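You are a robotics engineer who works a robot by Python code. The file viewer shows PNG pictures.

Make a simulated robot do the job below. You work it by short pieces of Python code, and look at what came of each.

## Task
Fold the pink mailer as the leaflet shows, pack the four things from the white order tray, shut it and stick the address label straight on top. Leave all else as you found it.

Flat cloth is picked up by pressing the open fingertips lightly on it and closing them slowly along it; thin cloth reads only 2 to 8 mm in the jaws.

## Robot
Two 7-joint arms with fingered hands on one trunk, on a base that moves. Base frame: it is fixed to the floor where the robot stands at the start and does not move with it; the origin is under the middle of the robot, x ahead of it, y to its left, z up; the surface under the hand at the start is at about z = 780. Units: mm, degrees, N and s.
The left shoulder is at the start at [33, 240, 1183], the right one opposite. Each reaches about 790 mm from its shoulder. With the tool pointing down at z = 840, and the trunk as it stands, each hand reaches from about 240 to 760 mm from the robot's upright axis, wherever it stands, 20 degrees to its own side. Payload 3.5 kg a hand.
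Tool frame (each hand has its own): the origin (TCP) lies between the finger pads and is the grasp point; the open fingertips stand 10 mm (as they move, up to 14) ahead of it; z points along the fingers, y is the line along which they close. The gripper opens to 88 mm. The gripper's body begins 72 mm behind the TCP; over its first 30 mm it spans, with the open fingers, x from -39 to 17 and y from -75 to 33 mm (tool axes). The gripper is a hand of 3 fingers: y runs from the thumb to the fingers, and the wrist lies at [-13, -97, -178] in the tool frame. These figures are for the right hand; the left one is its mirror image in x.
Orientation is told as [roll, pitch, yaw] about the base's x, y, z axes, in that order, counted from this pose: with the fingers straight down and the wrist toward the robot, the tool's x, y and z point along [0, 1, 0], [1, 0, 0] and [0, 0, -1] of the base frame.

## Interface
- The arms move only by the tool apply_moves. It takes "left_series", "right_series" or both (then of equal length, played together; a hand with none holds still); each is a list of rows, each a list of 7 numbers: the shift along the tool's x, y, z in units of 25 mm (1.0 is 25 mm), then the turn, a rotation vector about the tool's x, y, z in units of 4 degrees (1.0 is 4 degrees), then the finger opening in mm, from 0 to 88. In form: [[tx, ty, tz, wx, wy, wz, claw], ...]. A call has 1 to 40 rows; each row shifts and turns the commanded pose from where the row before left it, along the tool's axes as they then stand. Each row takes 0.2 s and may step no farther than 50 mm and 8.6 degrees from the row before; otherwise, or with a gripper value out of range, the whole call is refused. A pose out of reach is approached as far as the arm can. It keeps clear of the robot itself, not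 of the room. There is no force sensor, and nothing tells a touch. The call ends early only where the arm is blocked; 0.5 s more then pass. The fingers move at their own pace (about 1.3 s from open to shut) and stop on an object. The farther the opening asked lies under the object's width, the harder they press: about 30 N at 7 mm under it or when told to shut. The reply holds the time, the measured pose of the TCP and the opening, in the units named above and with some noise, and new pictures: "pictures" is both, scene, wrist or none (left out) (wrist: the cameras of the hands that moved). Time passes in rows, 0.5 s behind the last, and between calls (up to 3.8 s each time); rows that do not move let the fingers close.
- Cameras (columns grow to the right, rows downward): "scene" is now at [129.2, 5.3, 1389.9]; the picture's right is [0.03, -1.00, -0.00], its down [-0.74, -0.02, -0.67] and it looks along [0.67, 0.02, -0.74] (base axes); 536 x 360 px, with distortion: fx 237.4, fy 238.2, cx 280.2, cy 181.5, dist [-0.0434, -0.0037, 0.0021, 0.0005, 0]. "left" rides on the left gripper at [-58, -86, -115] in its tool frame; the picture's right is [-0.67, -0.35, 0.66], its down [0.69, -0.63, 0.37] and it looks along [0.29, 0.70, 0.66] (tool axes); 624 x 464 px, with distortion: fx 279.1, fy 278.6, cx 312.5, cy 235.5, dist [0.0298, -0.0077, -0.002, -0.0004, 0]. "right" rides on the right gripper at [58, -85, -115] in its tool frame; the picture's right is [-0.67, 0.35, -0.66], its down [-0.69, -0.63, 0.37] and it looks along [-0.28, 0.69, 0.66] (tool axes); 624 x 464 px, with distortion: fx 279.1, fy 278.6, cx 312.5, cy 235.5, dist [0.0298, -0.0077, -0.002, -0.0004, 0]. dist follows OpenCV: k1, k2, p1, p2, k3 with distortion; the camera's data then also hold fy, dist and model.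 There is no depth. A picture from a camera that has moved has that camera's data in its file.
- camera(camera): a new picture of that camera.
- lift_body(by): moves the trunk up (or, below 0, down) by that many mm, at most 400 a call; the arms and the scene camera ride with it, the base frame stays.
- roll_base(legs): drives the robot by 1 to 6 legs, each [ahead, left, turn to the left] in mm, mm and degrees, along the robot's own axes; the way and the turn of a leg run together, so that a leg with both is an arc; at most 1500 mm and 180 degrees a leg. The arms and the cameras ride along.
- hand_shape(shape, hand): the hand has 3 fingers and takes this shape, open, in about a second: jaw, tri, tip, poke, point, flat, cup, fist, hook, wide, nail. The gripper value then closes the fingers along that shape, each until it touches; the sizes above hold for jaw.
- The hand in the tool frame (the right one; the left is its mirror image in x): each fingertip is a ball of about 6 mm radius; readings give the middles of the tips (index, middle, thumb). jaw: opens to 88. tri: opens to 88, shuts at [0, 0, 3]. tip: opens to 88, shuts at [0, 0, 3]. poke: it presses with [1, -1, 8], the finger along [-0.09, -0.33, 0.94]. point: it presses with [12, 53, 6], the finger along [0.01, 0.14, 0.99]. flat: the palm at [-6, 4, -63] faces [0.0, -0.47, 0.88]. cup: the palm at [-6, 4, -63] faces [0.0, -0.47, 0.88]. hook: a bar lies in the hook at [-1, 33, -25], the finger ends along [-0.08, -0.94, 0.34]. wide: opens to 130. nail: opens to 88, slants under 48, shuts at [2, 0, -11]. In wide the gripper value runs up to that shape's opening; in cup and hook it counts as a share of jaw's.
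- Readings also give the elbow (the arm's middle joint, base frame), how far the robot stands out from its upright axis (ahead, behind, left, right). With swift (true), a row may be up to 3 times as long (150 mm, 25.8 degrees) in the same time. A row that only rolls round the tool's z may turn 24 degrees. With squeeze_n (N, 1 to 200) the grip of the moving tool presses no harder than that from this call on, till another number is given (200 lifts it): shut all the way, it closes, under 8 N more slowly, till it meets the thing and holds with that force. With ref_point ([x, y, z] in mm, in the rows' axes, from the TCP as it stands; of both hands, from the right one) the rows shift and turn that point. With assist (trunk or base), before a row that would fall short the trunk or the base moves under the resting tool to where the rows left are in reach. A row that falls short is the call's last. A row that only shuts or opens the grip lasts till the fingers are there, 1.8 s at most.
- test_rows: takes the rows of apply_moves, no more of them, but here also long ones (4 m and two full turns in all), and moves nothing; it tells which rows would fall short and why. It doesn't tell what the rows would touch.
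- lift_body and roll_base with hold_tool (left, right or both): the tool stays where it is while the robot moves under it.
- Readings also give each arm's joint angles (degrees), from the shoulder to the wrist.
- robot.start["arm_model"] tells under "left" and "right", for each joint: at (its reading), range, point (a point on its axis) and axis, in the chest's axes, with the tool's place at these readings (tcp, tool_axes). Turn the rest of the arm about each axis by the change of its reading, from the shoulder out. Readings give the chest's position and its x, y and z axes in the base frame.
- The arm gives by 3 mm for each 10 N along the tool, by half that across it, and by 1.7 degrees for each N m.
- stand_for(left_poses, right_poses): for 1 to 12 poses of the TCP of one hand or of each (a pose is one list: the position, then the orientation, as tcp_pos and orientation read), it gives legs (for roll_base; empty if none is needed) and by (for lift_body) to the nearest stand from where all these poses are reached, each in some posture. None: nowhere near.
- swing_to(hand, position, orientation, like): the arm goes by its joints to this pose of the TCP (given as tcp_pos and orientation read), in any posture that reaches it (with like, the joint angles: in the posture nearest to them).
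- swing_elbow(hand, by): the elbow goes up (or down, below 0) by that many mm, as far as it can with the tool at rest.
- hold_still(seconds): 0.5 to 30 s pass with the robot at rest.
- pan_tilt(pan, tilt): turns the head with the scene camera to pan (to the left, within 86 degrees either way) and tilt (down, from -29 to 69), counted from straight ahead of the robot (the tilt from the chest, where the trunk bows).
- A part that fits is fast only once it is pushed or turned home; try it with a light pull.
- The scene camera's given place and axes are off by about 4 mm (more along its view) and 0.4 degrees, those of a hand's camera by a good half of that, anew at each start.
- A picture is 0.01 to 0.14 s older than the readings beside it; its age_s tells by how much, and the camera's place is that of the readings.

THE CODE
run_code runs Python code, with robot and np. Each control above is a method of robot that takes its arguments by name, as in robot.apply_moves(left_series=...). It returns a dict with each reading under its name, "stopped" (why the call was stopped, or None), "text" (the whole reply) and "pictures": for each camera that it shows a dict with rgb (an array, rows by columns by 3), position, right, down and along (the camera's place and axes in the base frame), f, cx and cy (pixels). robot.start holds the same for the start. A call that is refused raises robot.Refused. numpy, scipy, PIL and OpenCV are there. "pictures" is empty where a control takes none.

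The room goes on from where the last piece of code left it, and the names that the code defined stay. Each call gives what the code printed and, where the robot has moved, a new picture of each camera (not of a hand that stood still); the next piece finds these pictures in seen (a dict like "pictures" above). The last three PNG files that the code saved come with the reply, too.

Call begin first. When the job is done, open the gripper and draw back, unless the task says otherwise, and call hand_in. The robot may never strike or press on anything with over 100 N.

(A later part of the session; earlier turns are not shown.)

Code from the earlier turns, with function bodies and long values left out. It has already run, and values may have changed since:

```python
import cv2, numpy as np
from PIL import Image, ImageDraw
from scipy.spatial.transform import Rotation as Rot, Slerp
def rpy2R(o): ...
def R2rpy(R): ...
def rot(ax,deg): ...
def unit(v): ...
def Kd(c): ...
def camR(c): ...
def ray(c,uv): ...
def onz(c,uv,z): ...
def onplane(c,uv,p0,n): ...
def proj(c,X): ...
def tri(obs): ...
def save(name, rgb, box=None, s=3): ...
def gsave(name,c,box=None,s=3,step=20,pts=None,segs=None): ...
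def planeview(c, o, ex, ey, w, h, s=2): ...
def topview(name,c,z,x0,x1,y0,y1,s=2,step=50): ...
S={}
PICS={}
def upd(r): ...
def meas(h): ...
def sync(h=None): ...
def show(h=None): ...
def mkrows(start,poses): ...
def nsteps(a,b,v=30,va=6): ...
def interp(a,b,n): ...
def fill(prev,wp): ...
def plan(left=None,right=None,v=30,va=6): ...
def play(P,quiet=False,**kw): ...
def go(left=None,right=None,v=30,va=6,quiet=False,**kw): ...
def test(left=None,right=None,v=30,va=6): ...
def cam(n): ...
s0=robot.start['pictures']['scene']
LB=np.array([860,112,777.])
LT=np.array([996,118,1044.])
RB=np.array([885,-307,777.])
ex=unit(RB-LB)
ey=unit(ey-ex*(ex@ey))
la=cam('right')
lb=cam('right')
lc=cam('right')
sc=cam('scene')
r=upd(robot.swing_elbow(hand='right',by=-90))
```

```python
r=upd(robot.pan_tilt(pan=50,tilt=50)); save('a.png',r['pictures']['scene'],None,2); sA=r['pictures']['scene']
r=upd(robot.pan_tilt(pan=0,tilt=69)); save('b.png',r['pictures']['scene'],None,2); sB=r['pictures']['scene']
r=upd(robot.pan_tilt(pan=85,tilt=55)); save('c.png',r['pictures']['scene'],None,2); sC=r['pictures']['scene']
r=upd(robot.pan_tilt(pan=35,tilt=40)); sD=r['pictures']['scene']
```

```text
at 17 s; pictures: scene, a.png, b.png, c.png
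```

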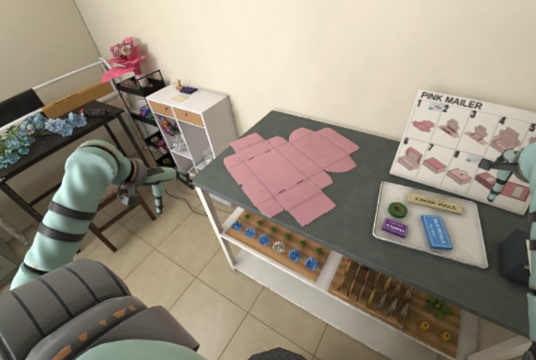

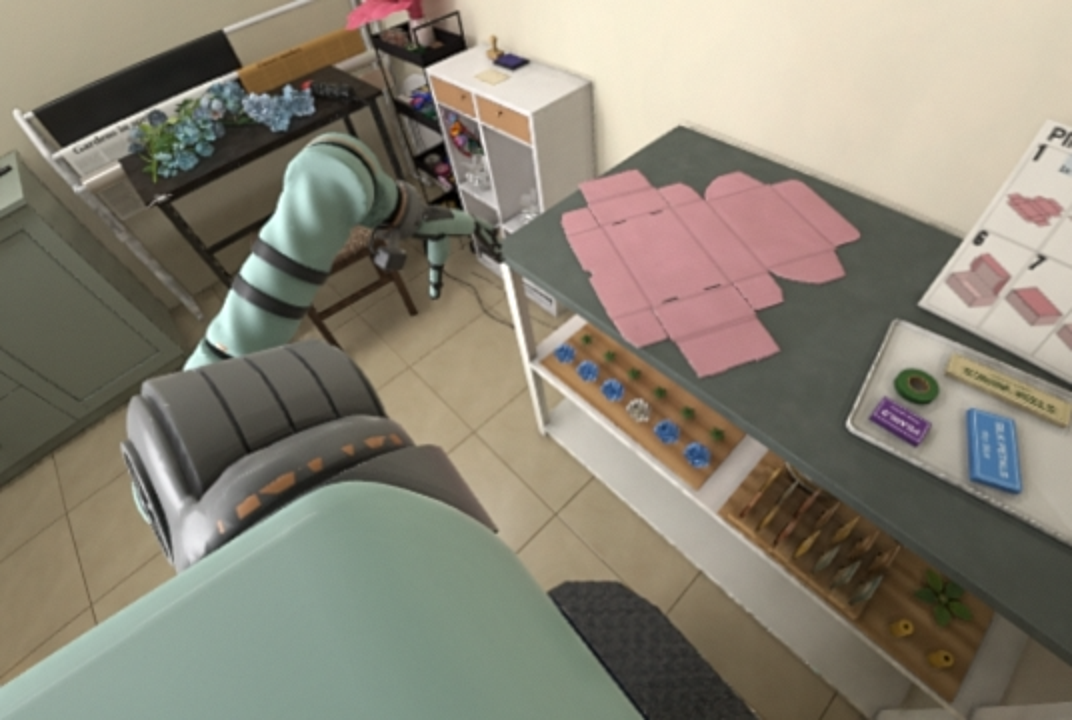

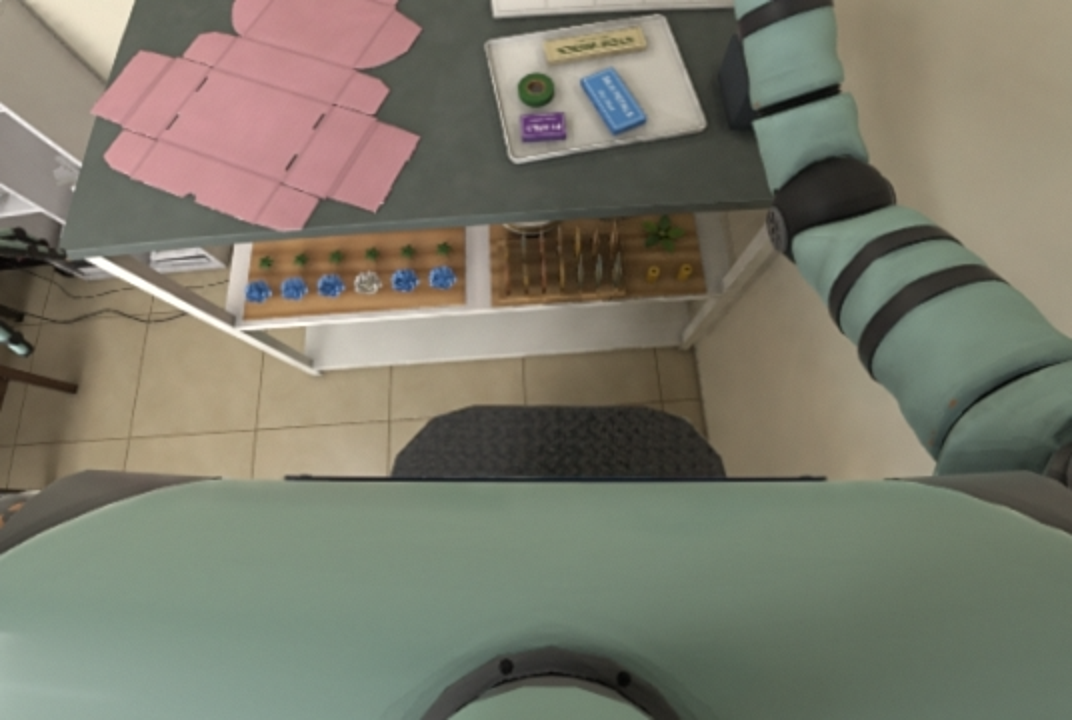

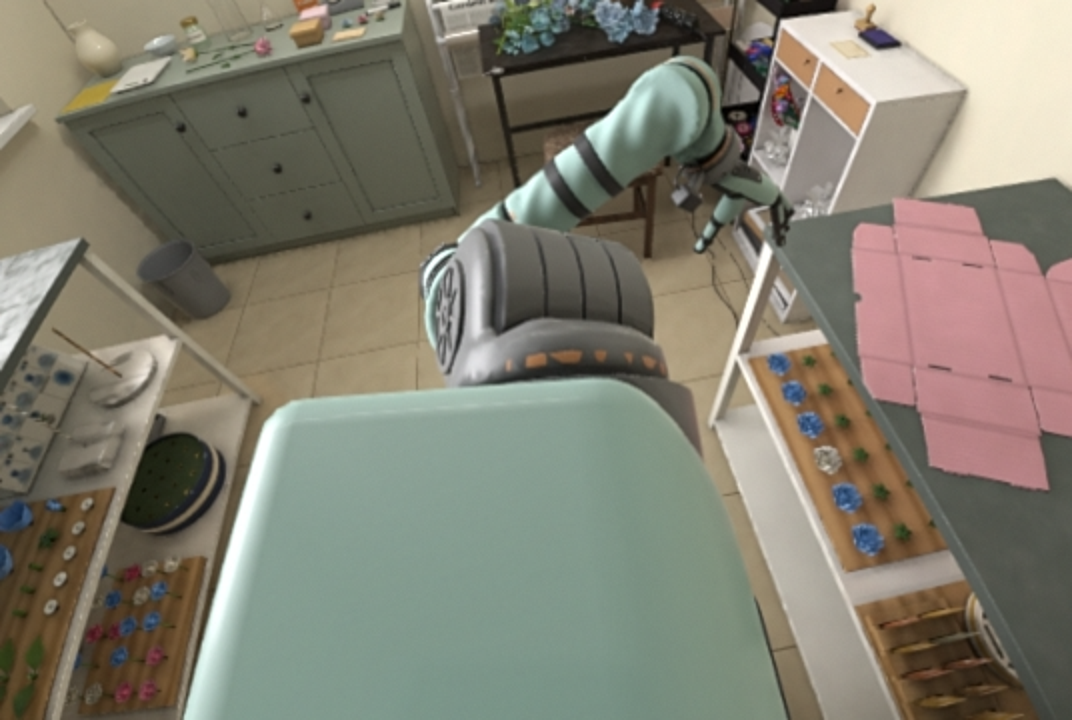

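```python
print('white cab',onz(sC,[(390,161),(368,125)],0), tri([(sC,(437,50)),(s0,(28,152))]),tri([(sC,(483,44.5)),(s0,(57,121))]))
print('stool',onz(sC,[(324,128)],0),'back table',onz(sC,[(129,201)],0),'table leg',onz(sC,[(356,213)],0),onz(sB,[(158,187),(343,174)],0))
print('base front',onz(sB,[(280,203)],300),onz(sB,[(280,203)],200),onz(sB,[(280,203)],400))
print('wall',onz(sB,[(347,172),(352,215)],0))
for nm,c,uv in (('FL',sA,(251,122)),): print(onz(c,[(251,121),(341,62)],778))
go(right=[([560,-120,1040],[0,0,0])])
r=upd(robot.roll_base(legs=[[0,400,0]])); sync(); show(); print(r['stopped'],S['robot x, y, heading'],S['stands out'])
r=upd(robot.pan_tilt(pan=0,tilt=45))
```

```text
white cab [[ 788.7 1086.4    0. ]
 [ 746.5 1472.3   -0. ]] (array([ 914.5, 1252.9,  697.2]), [1.2, 1.2]) (array([1036.5, 1113.5,  785.6]), [0.7, 0.7])
stool [[ 393.6 1503.9    0. ]] back table [[-1139.5  1037.9     0. ]] table leg [[444.2 719.7   0. ]] [[ 439.1  730.5    0. ]
 [ 520.1 -377.3    0. ]]
base front [[289.8   1.5 300. ]] [[307.9   1.5 200. ]] [[271.7   1.6 400. ]]
wall [[ 532.7 -402.5    0. ]
 [ 274.7 -412.1    0. ]]
[[ 449.5  734.3  778. ]
 [1029.3  776.2  778. ]]
right p [ 561.2 -121.5 1041.7] rpy [ 0.4 -0.5  0.3] w 87.8 err [ 1.2 -1.5  1.7] dang 0.7 q [  54    9   -6  101   62 -142   77] elb [ 299 -235 1005]
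left p [271.4 909.7 965.9] rpy [-0.2  0.1  0.2] w 87.5 err [0. 0. 0.] dang 0.0 q [ -23   45   51  126  101 -102   25] elb [ -70  862 1011]
right p [ 560.7  278.  1041.9] rpy [ 0.4 -0.2  0.5] w 87.8 err [0. 0. 0.] dang 0.0 q [  54    9   -6  101   62 -143   78] elb [ 298  162 1006]
None [0.9, 395.5, 0.0] [625.0, 230.0, 582.0, 303.0]
at 23 s; pictures: scene, right, left
```

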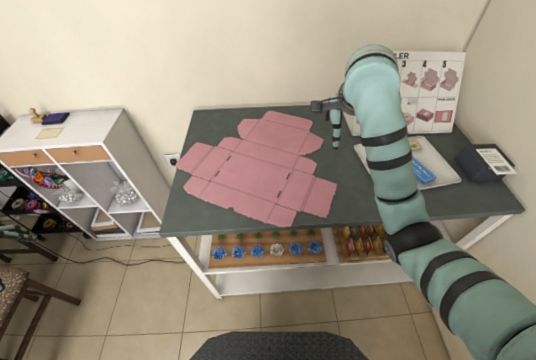

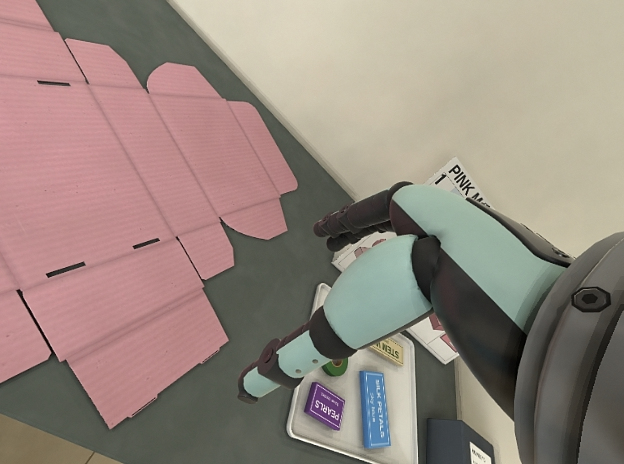

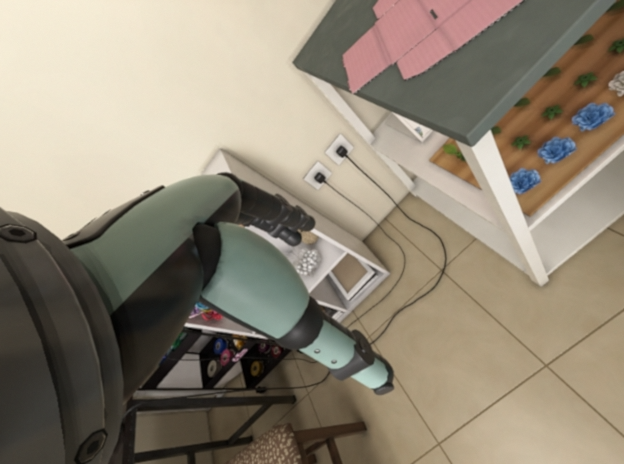

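```python
V=[cam('right')]
go(left=[([450,760,1000],[0,0,0])],right=[([520,300,960],[0,10,0])]); V.append(cam('right')); V.append(cam('left'))
topview('a.png',V[0],781,430,1030,150,800,2)
topview('b.png',V[1],781,430,1030,150,800,2)
topview('c.png',V[2],781,430,1030,150,800,2)
```

```text
left p [ 450.1  759.4 1001.8] rpy [ 0.1  0.1 -0.3] w 87.5 err [ 0.1 -0.6  1.8] dang 0.3 q [  19   62    4  123   87 -105   64] elb [ 126  899 1054]
right p [521.3 298.3 958. ] rpy [-0.1 10.2  0.2] w 87.8 err [ 1.3 -1.7 -2. ] dang 0.3 q [  48   13  -18  101   71 -142   90] elb [279 135 982]
at 25 s; pictures: scene, right, left, a.png, b.png, c.png
```

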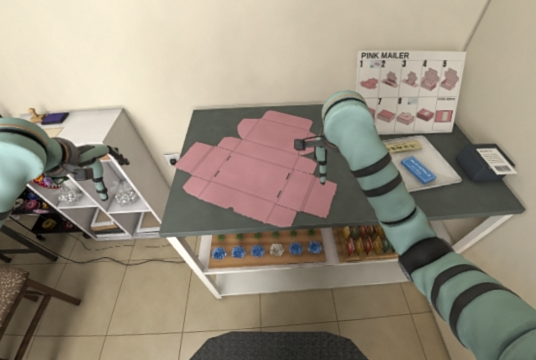

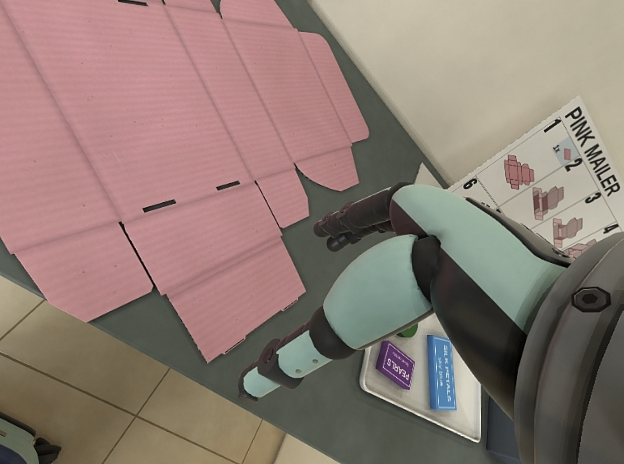

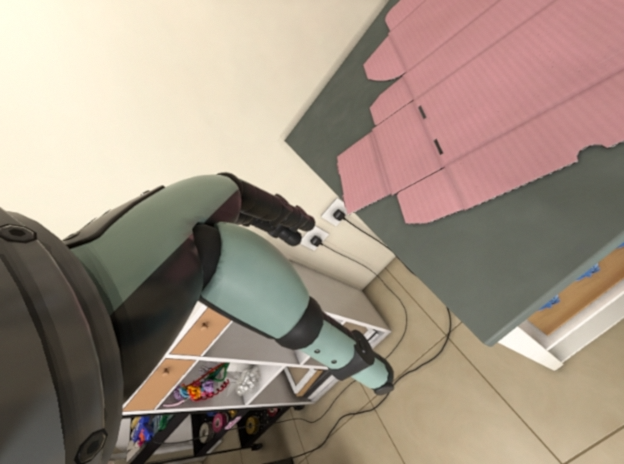

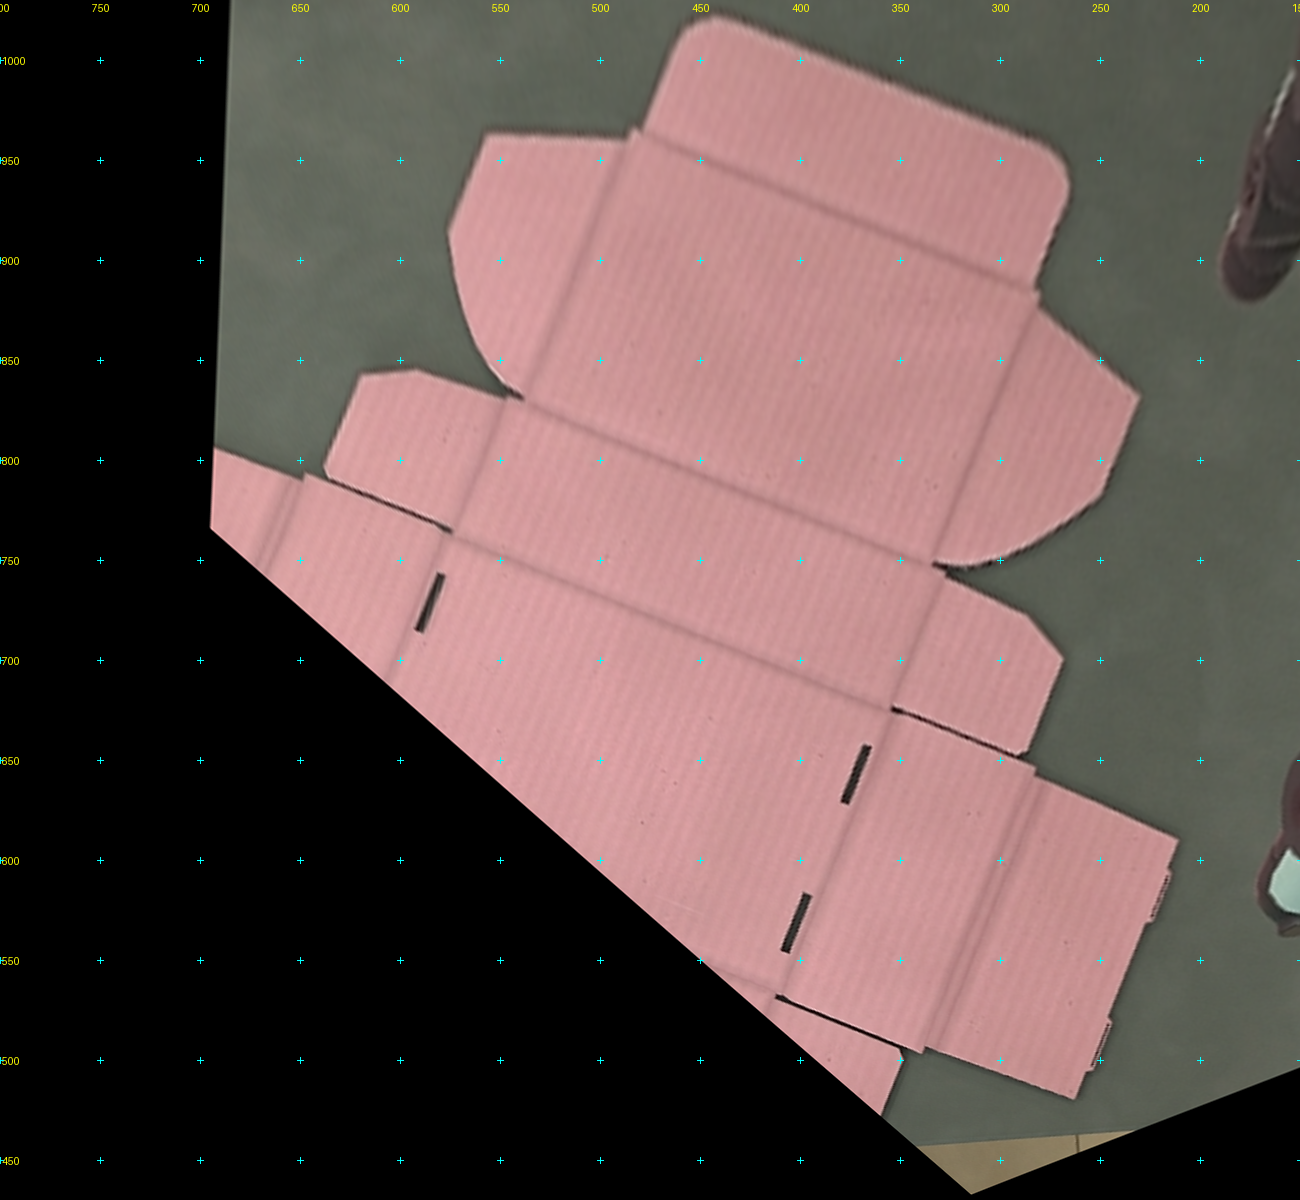

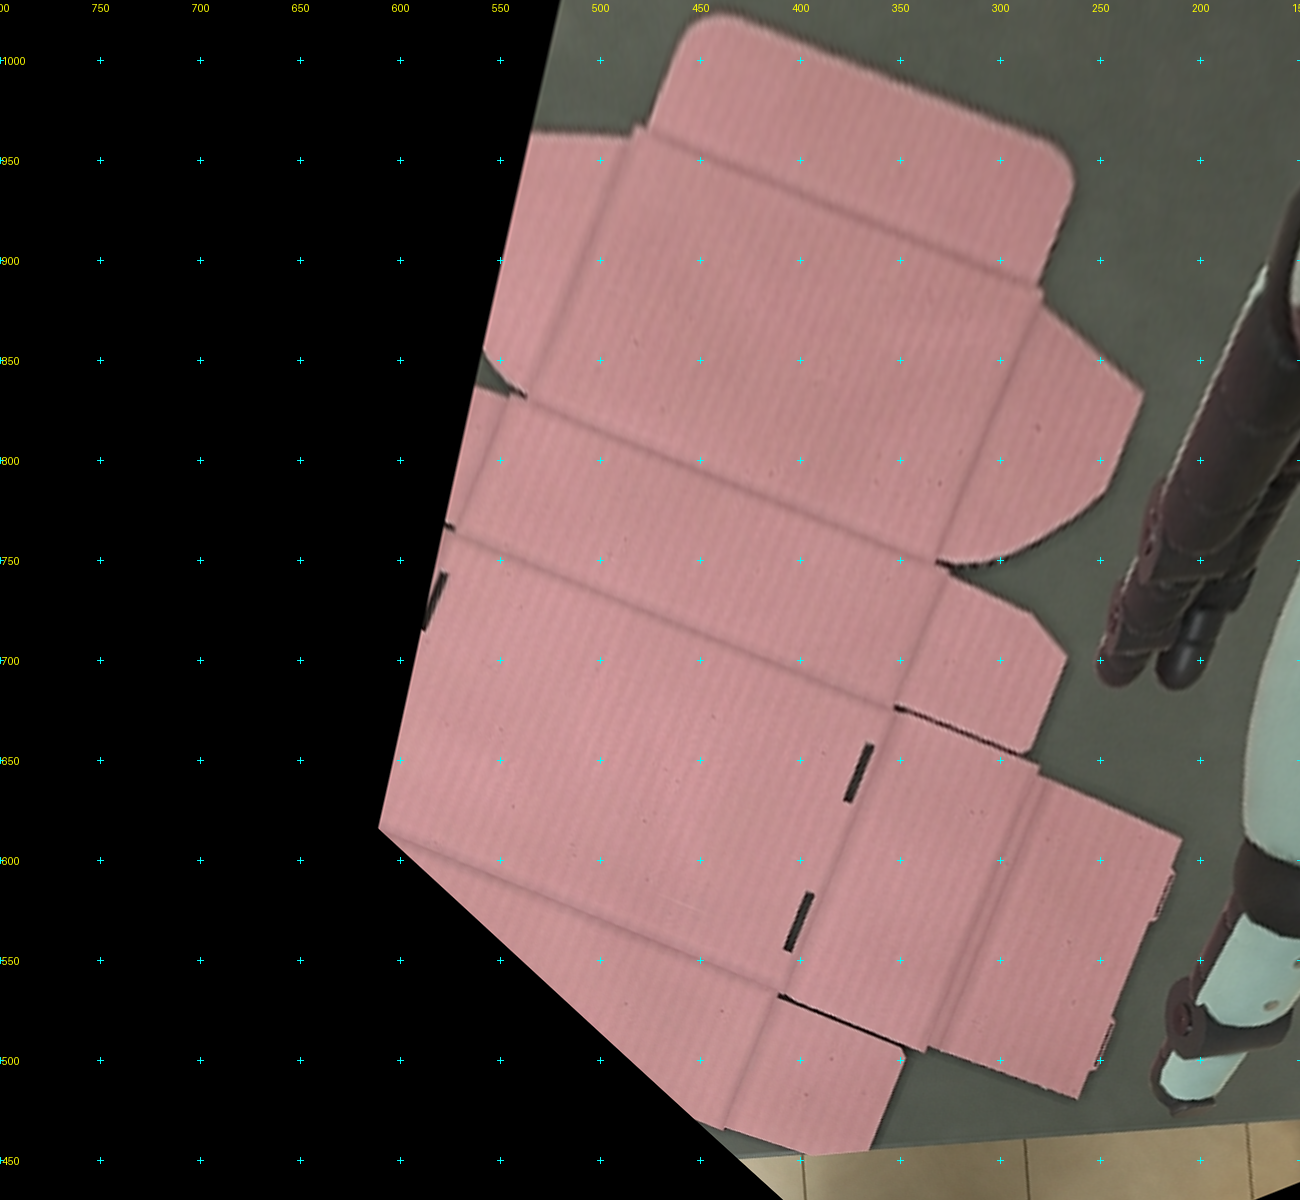

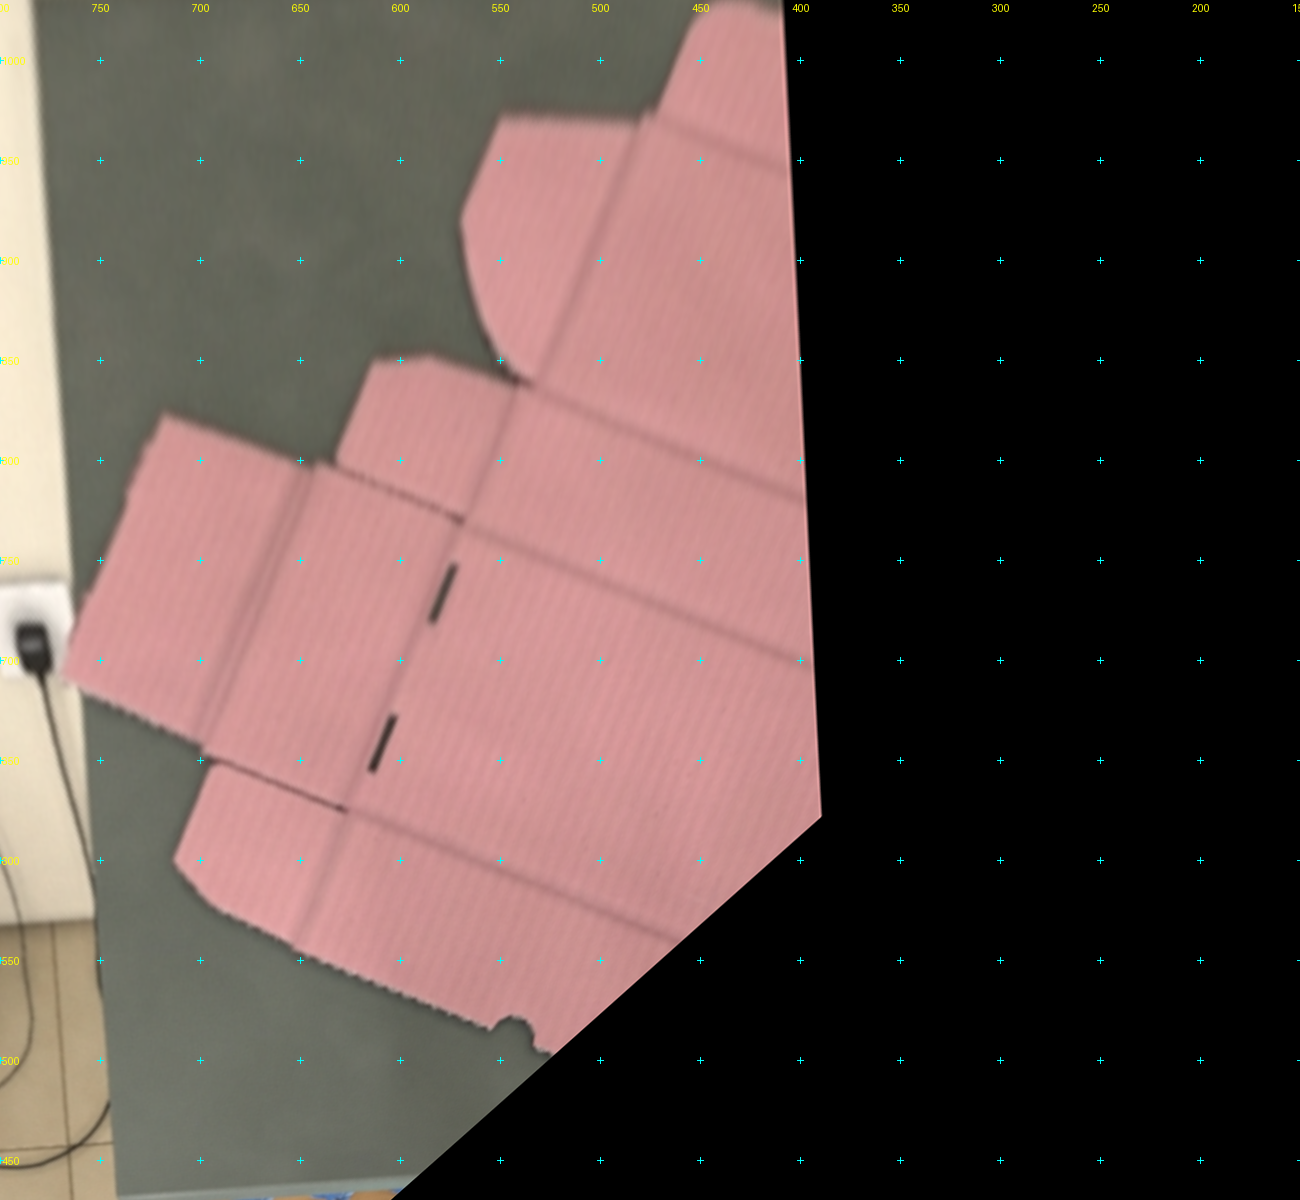

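```python
def snap(h):
    c=dict(cam(h)); c['name']=h
    return c
V=[dict(V[0],name='right'),dict(V[1],name='right'),dict(V[2],name='left')]
r=upd(robot.roll_base(legs=[[80,60,0]])); sync(); print(S['robot x, y, heading'])
poses=[(([560,660,1000],[0,10,0]),([560,330,1000],[0,10,0])),
       (([600,640,930],[0,20,-15]),([600,340,930],[0,20,15])),
       (([620,620,950],[-25,10,-35]),([620,300,950],[25,10,35])),
       (([560,560,1000],[15,10,10]),([520,260,1000],[0,0,20])),
       (([600,700,1020],[0,0,0]),([540,400,1000],[-15,10,-10]))]
for L,R in poses:
    r=go(left=[L],right=[R])
    if r['stopped']: break
    robot.hold_still(seconds=0.5)
    V.append(snap('left')); V.append(snap('right')); V.append(snap('scene'))
ims=[np.asarray(v['rgb']) for v in V[3:] if v['name']!='scene']
Image.fromarray(np.vstack([np.hstack(ims[0::2]),np.hstack(ims[1::2])])).resize((1950,580)).save('a.png')
```

```text
[81.1, 455.0, 0.5]
left p [ 559.1  659.2 1001.2] rpy [0.4 9.8 0.2] w 87.5 err [-0.9 -0.8  1.2] dang 0.5 q [  53   52  -31  117   96 -125   99] elb [ 342  890 1082]
right p [561.6 328.6 999.4] rpy [-0.1  9.8 -0.3] w 87.8 err [ 1.6 -1.4 -0.6] dang 0.4 q [  51   28  -23  114  100 -157  115] elb [ 370  127 1013]
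left p [597.9 641.2 931.5] rpy [ -0.1  19.8 -15. ] w 87.5 err [-2.1  1.2  1.5] dang 0.2 q [  52   40  -32   96   91 -118   69] elb [ 360  840 1045]
right p [601.5 338.7 929.1] rpy [-0.1 19.7 15. ] w 87.8 err [ 1.5 -1.3 -0.9] dang 0.3 q [  50   21  -22   93   83 -134   74] elb [ 364  163 1001]
left p [619.4 620.4 951.7] rpy [-24.9   9.9 -34.9] w 87.5 err [-0.6  0.4  1.7] dang 0.2 q [  49   35  -17   83  104 -105   39] elb [ 355  827 1029]
right p [620.5 298.7 949.8] rpy [25.2  9.7 35. ] w 87.8 err [ 0.5 -1.3 -0.2] dang 0.4 q [  47   25   -3   83   99 -120   42] elb [357 131 997]
left p [559.7 557.8 999.8] rpy [15.2  9.9  9.9] w 87.5 err [-0.3 -2.2 -0.2] dang 0.3 q [  79   38  -61  106  110 -142  133] elb [ 424  791 1152]
right p [520.8 257.1 999.8] rpy [ 0.2 -0.2 20. ] w 87.8 err [ 0.8 -2.9 -0.2] dang 0.3 q [  33   37   -7  130   90 -130   71] elb [288  63 981]
left p [ 597.6  701.4 1020.9] rpy [0.2 0.1 0.2] w 87.5 err [-2.4  1.4  0.9] dang 0.3 q [  50   57  -27  115   84 -111   85] elb [ 324  909 1088]
right p [540.6 398.7 999.7] rpy [-15.   10.1 -10.1] w 87.8 err [ 0.6 -1.3 -0.3] dang 0.1 q [  85   35  -67  106  114 -141  140] elb [ 436  157 1167]
at 41 s; pictures: scene, right, left, a.png
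```

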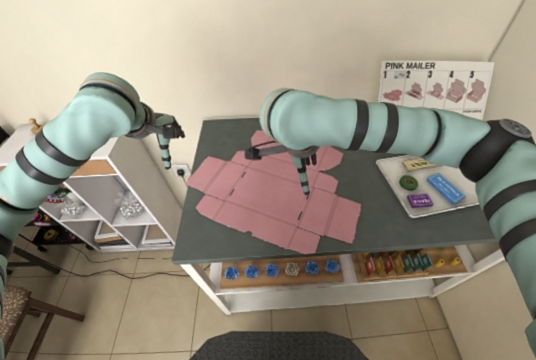

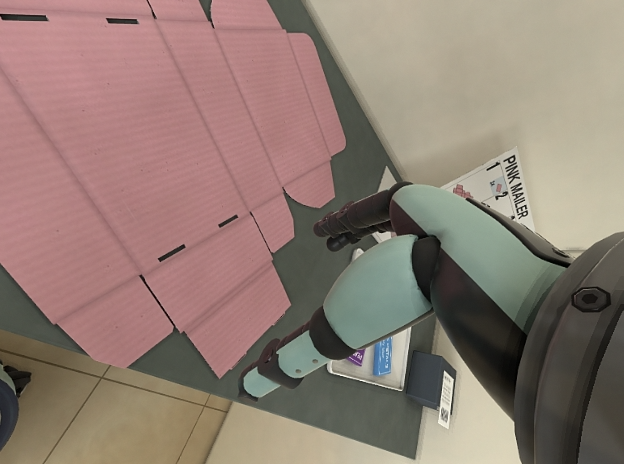

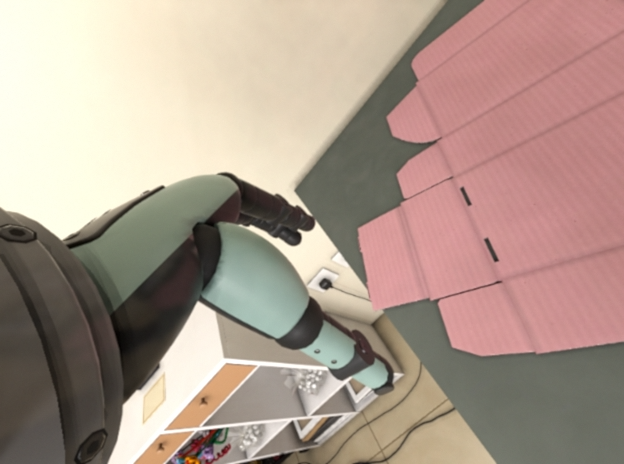

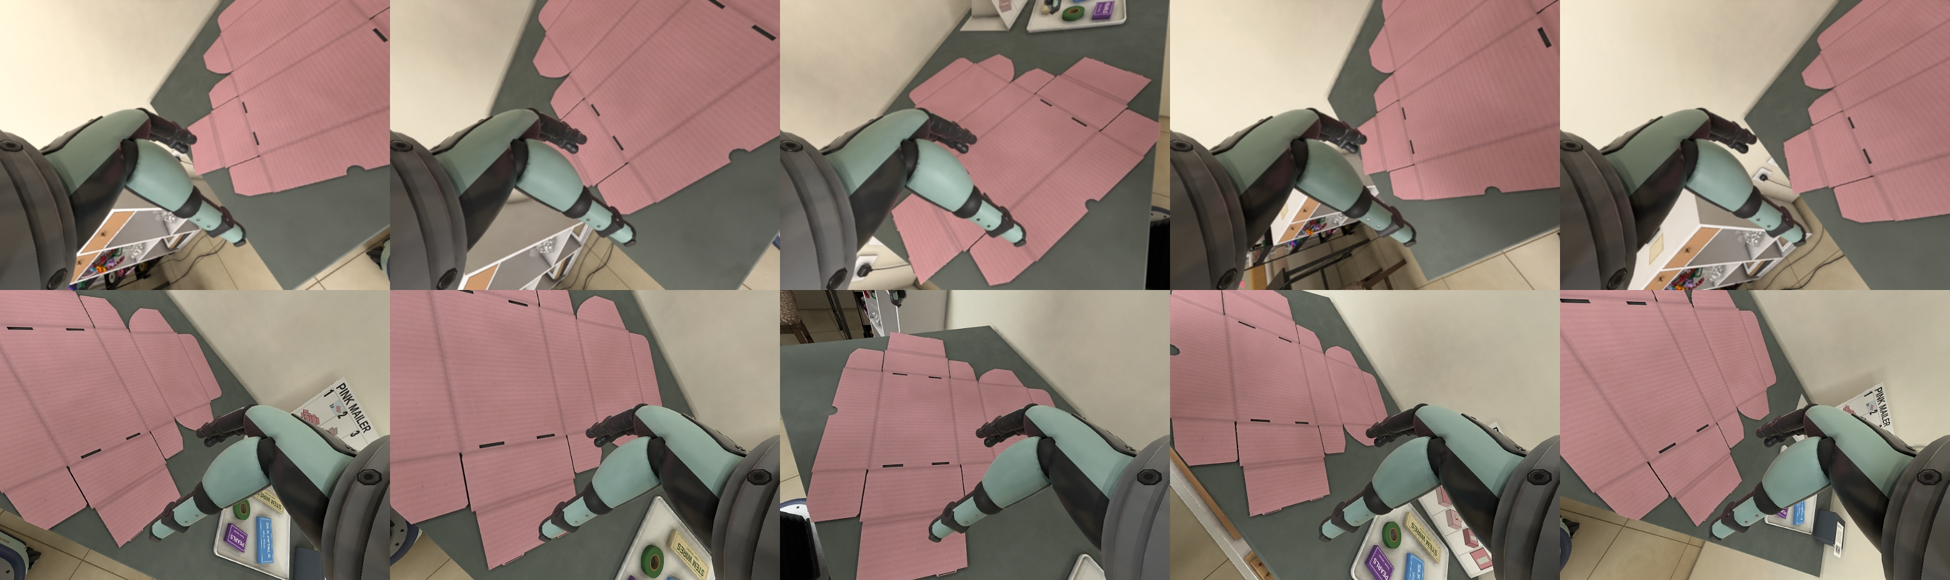

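```python
from scipy.optimize import least_squares
def px2b(px,py): return np.array([1030-py/2,800-px/2,781.])
F=[(0,(856,774)),(0,(796,923)),(0,(430,602)),(0,(1139,397)),(0,(1063,658)),(0,(1178,839)),(0,(1075,1098)),(0,(487,134)),(0,(360,375)),(0,(448,232)),(0,(1037,300)),(0,(640,134)),(0,(936,566)),(0,(520,398)),(0,(1028,758)),(0,(912,1050)),(0,(315,475)),(0,(893,709)),(0,(779,997)),(0,(450,530)),
   (2,(383,743)),(2,(163,413)),(2,(174,860)),(2,(205,757)),(2,(514,1020)),(2,(345,810)),(1,(868,1150))]
def feat(img):
    f=img.astype(np.float32); return cv2.GaussianBlur((f[...,0]-f[...,1])+0.3*f[...,0],(0,0),1.5)
def patch(c,X,hw,s=2): return planeview(c,[X[0]+hw,X[1]+hw,X[2]],[0,-1,0],[-1,0,0],2*hw,2*hw,s)
obs=[]
for k,(vi,p) in enumerate(F):
    X=px2b(*p); T=feat(patch(V[vi],X,19))
    for j,c in enumerate(V):
        q=proj(c,X+np.array([[20,20,0],[20,-20,0],[-20,20,0],[-20,-20,0]])); H,W=c['rgb'].shape[:2]
        if q.min()<1 or q[:,0].max()>W-2 or q[:,1].max()>H-2: continue
        I=feat(patch(c,X,35)); m=cv2.matchTemplate(I,T,cv2.TM_CCOEFF_NORMED); _,mx,_,(a,b)=cv2.minMaxLoc(m)
        if mx<0.88 or a in(0,m.shape[1]-1) or b in(0,m.shape[0]-1): continue
        da=(m[b,a-1]-m[b,a+1])/2/(m[b,a-1]-2*m[b,a]+m[b,a+1]); db=(m[b-1,a]-m[b+1,a])/2/(m[b-1,a]-2*m[b,a]+m[b+1,a])
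        Y=X+np.array([-(b+db-32)/2,-(a+da-32)/2,0]); obs.append((k,j,proj(c,Y)[0],mx))
print(len(obs))
names=['left','right','scene']
def corr(c,d):
    c=dict(c); R=camR(c); c['position']=np.array(c['position'],float)+R.T@d[:3]
    R2=Rot.from_rotvec(np.radians(d[3:])).as_matrix()@R; c['right'],c['down'],c['along']=R2; return c
X0=np.array([px2b(*p) for _,p in F])
def res(x,full=False):
    D=x[:18].reshape(3,6); X=x[18:18+X0.size].reshape(-1,3); E=x[18+X0.size:18+X0.size+6*len(V)].reshape(-1,6)
    C=[corr(corr(c,D[names.index(c['name'])]),E[j]) for j,c in enumerate(V)]
    r=[]
    for j in range(len(V)):
        o=[o for o in obs if o[1]==j]
        if o: r.append((proj(C[j],X[[a[0] for a in o]])-np.array([a[2] for a in o])).ravel()/0.4)
    r=np.concatenate(r)
    if full: return r*0.4
    return np.r_[r,(D/np.array([[2.5]*3+[.25]*3]*2+[[4]*3+[.4]*3])).ravel(),(E/np.array([.4]*3+[.06]*3)).ravel(),(X[:,2]-X[:,2].mean())/3]
x0=np.r_[np.zeros(18),X0.ravel(),np.zeros(6*len(V))]
sol=least_squares(res,x0,loss='soft_l1',f_scale=2,max_nfev=30)
x=sol.x; np.set_printoptions(precision=2)
print('rms before',np.sqrt(np.mean(res(x0,1)**2)),'after',np.sqrt(np.mean(res(x,1)**2)))
print(x[:18].reshape(3,6)); XF=x[18:18+X0.size].reshape(-1,3)
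for k in range(len(F)): print(k,XF[k],sum(o[0]==k for o in obs))
print(x[18+X0.size:].reshape(-1,6)); np.set_printoptions(precision=1)
```

```text
295
rms before 1.8250445562975375 after 0.6834445658779453
[[-1.51  3.57  0.19  0.12 -0.07 -0.02]
 [-1.01 -0.71 -0.32 -0.06 -0.19  0.04]
 [ 2.04  0.65 -4.38 -0.15 -0.07  0.09]]
0 [643.5  371.12 782.64] 12
1 [569.08 400.97 783.1 ] 13
2 [728.96 583.26 782.52] 13
3 [831.71 230.26 782.76] 10
4 [701.4  267.89 783.08] 11
5 [611.35 210.68 783.02] 11
6 [482.17 261.85 782.34] 10
7 [963.28 555.04 782.6 ] 14
8 [842.59 618.48 782.51] 12
9 [914.07 574.77 782.33] 13
10 [880.91 280.71 782.61] 7
11 [963.78 478.98 782.31] 16
12 [747.7  331.28 782.41] 10
13 [831.56 539.06 781.98] 15
14 [651.49 285.38 782.99] 12
15 [505.86 343.32 783.08] 13
16 [792.54 640.63 782.45] 12
17 [676.08 352.68 782.55] 8
18 [569.2  433.29 782.62] 0
19 [764.88 573.19 782.44] 10
20 [654.56 612.56 782.56] 11
21 [817.23 721.38 782.59] 11
22 [597.31 716.26 782.06] 11
23 [648.07 700.69 781.99] 12
24 [517.59 547.45 782.88] 10
25 [621.56 631.27 782.19] 10
26 [456.17 366.36 784.14] 8
[[ 0.46  0.27  0.11  0.02 -0.07  0.03]
 [-0.01 -0.06  0.45 -0.02  0.02  0.04]
 [-0.02 -0.38  0.1  -0.03 -0.01  0.  ]
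 [ 0.51 -0.22 -0.25 -0.02 -0.09  0.01]
 [ 0.04 -0.35 -0.26 -0.06 -0.   -0.03]
 [ 0.02 -0.   -0.02 -0.   -0.01 -0.  ]
 [-0.15  0.43 -0.4   0.04  0.04  0.02]
 [-0.37 -0.24 -0.41 -0.02  0.05 -0.04]
 [ 0.01 -0.01 -0.01 -0.01 -0.    0.01]
 [-0.1   0.08  0.41  0.01 -0.   -0.02]
 [-0.04  0.18  0.34  0.08 -0.02 -0.04]
 [-0.01  0.01 -0.04 -0.    0.   -0.  ]
 [ 0.12 -0.02 -0.01 -0.   -0.01  0.01]
 [-0.53  0.25 -0.08  0.04  0.06  0.04]
 [ 0.01  0.01 -0.    0.    0.01  0.01]
 [-0.36  0.2   0.15  0.01  0.06 -0.02]
 [ 0.41 -0.08 -0.13 -0.05 -0.05 -0.01]
 [-0.    0.    0.03  0.   -0.   -0.  ]]
at 41 s; pictures: none, as the robot has not moved
```

```python
DCAL={n:x[:18].reshape(3,6)[i].copy() for i,n in enumerate(names)}
EV=x[18+X0.size:].reshape(-1,6)
VC=[corr(corr(c,DCAL[c['name']]),EV[j]) for j,c in enumerate(V)]
def cam(n):
    r=robot.camera(camera=n); c=corr(r['pictures'][n],DCAL[n]); c['name']=n; PICS[n]=c; return c
# box frame: origin at the base panel's centre, u right, v back
sl=XF[[0,1,2,20]]; ctr=sl.mean(0); uu=unit(np.r_[(sl[0]+sl[1]-sl[2]-sl[3])[:2],0]); vv=np.array([-uu[1],uu[0],0])
print(ctr,uu,np.degrees(np.arctan2(vv[1],vv[0])))
for k in range(len(F)): print(k,round((XF[k]-ctr)@uu,1),round((XF[k]-ctr)@vv,1),end=' | ')
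def boxview(name,c,ctr,uu,vv,u0,u1,v0,v1,s=2,step=20):
    im=Image.fromarray(planeview(c,ctr+u0*uu+v1*vv,uu,-vv,u1-u0,v1-v0,s)); d=ImageDraw.Draw(im)
    for a in range(-(-u0//step)*step,u1+1,step):
        d.text(((a-u0)*s-8,2),str(a),fill=(255,255,0))
        for b in range(-(-v0//step)*step,v1+1,step):
            px,py=(a-u0)*s,(v1-b)*s; d.line([(px-2,py),(px+2,py)],fill=(0,255,255)); d.line([(px,py-2),(px,py+2)],fill=(0,255,255))
    for b in range(-(-v0//step)*step,v1+1,step): d.text((2,(v1-b)*s-5),str(b),fill=(255,255,0))
    im.save(name)
boxview('a.png',VC[0],ctr,uu,vv,-300,300,-170,380,2.5)
boxview('b.png',VC[7],ctr,uu,vv,60,300,-170,100,5)
boxview('c.png',VC[4],ctr,uu,vv,60,300,-170,100,5)
```

```text
[649.  492.  782.7] [-0.4 -0.9  0. ] -21.96952309837327
0 114.2 40.1 | 1 114.3 -40.1 | 2 -114.6 40.0 | 3 174.4 267.3 | 4 188.2 132.4 | 5 275.0 70.3 | 6 275.8 -68.6 | 7 -176.0 267.8 | 8 -189.7 132.2 | 9 -175.9 214.8 | 10 109.2 294.1 | 11 -105.7 296.8 | 12 112.1 151.6 | 13 -112.0 151.7 | 14 190.7 79.6 | 15 191.4 -77.2 | 16 -191.6 77.5 | 17 119.1 77.2 | 18 84.3 -52.1 | 19 -118.7 77.1 | 20 -113.9 -40.0 | 21 -275.7 70.2 | 22 -188.7 -131.9 | 23 -193.2 -79.0 | 24 -2.3 -142.6 | 25 -118.9 -77.6 | 26 188.6 -131.9 |
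at 41 s; pictures: a.png, b.png, c.png
```

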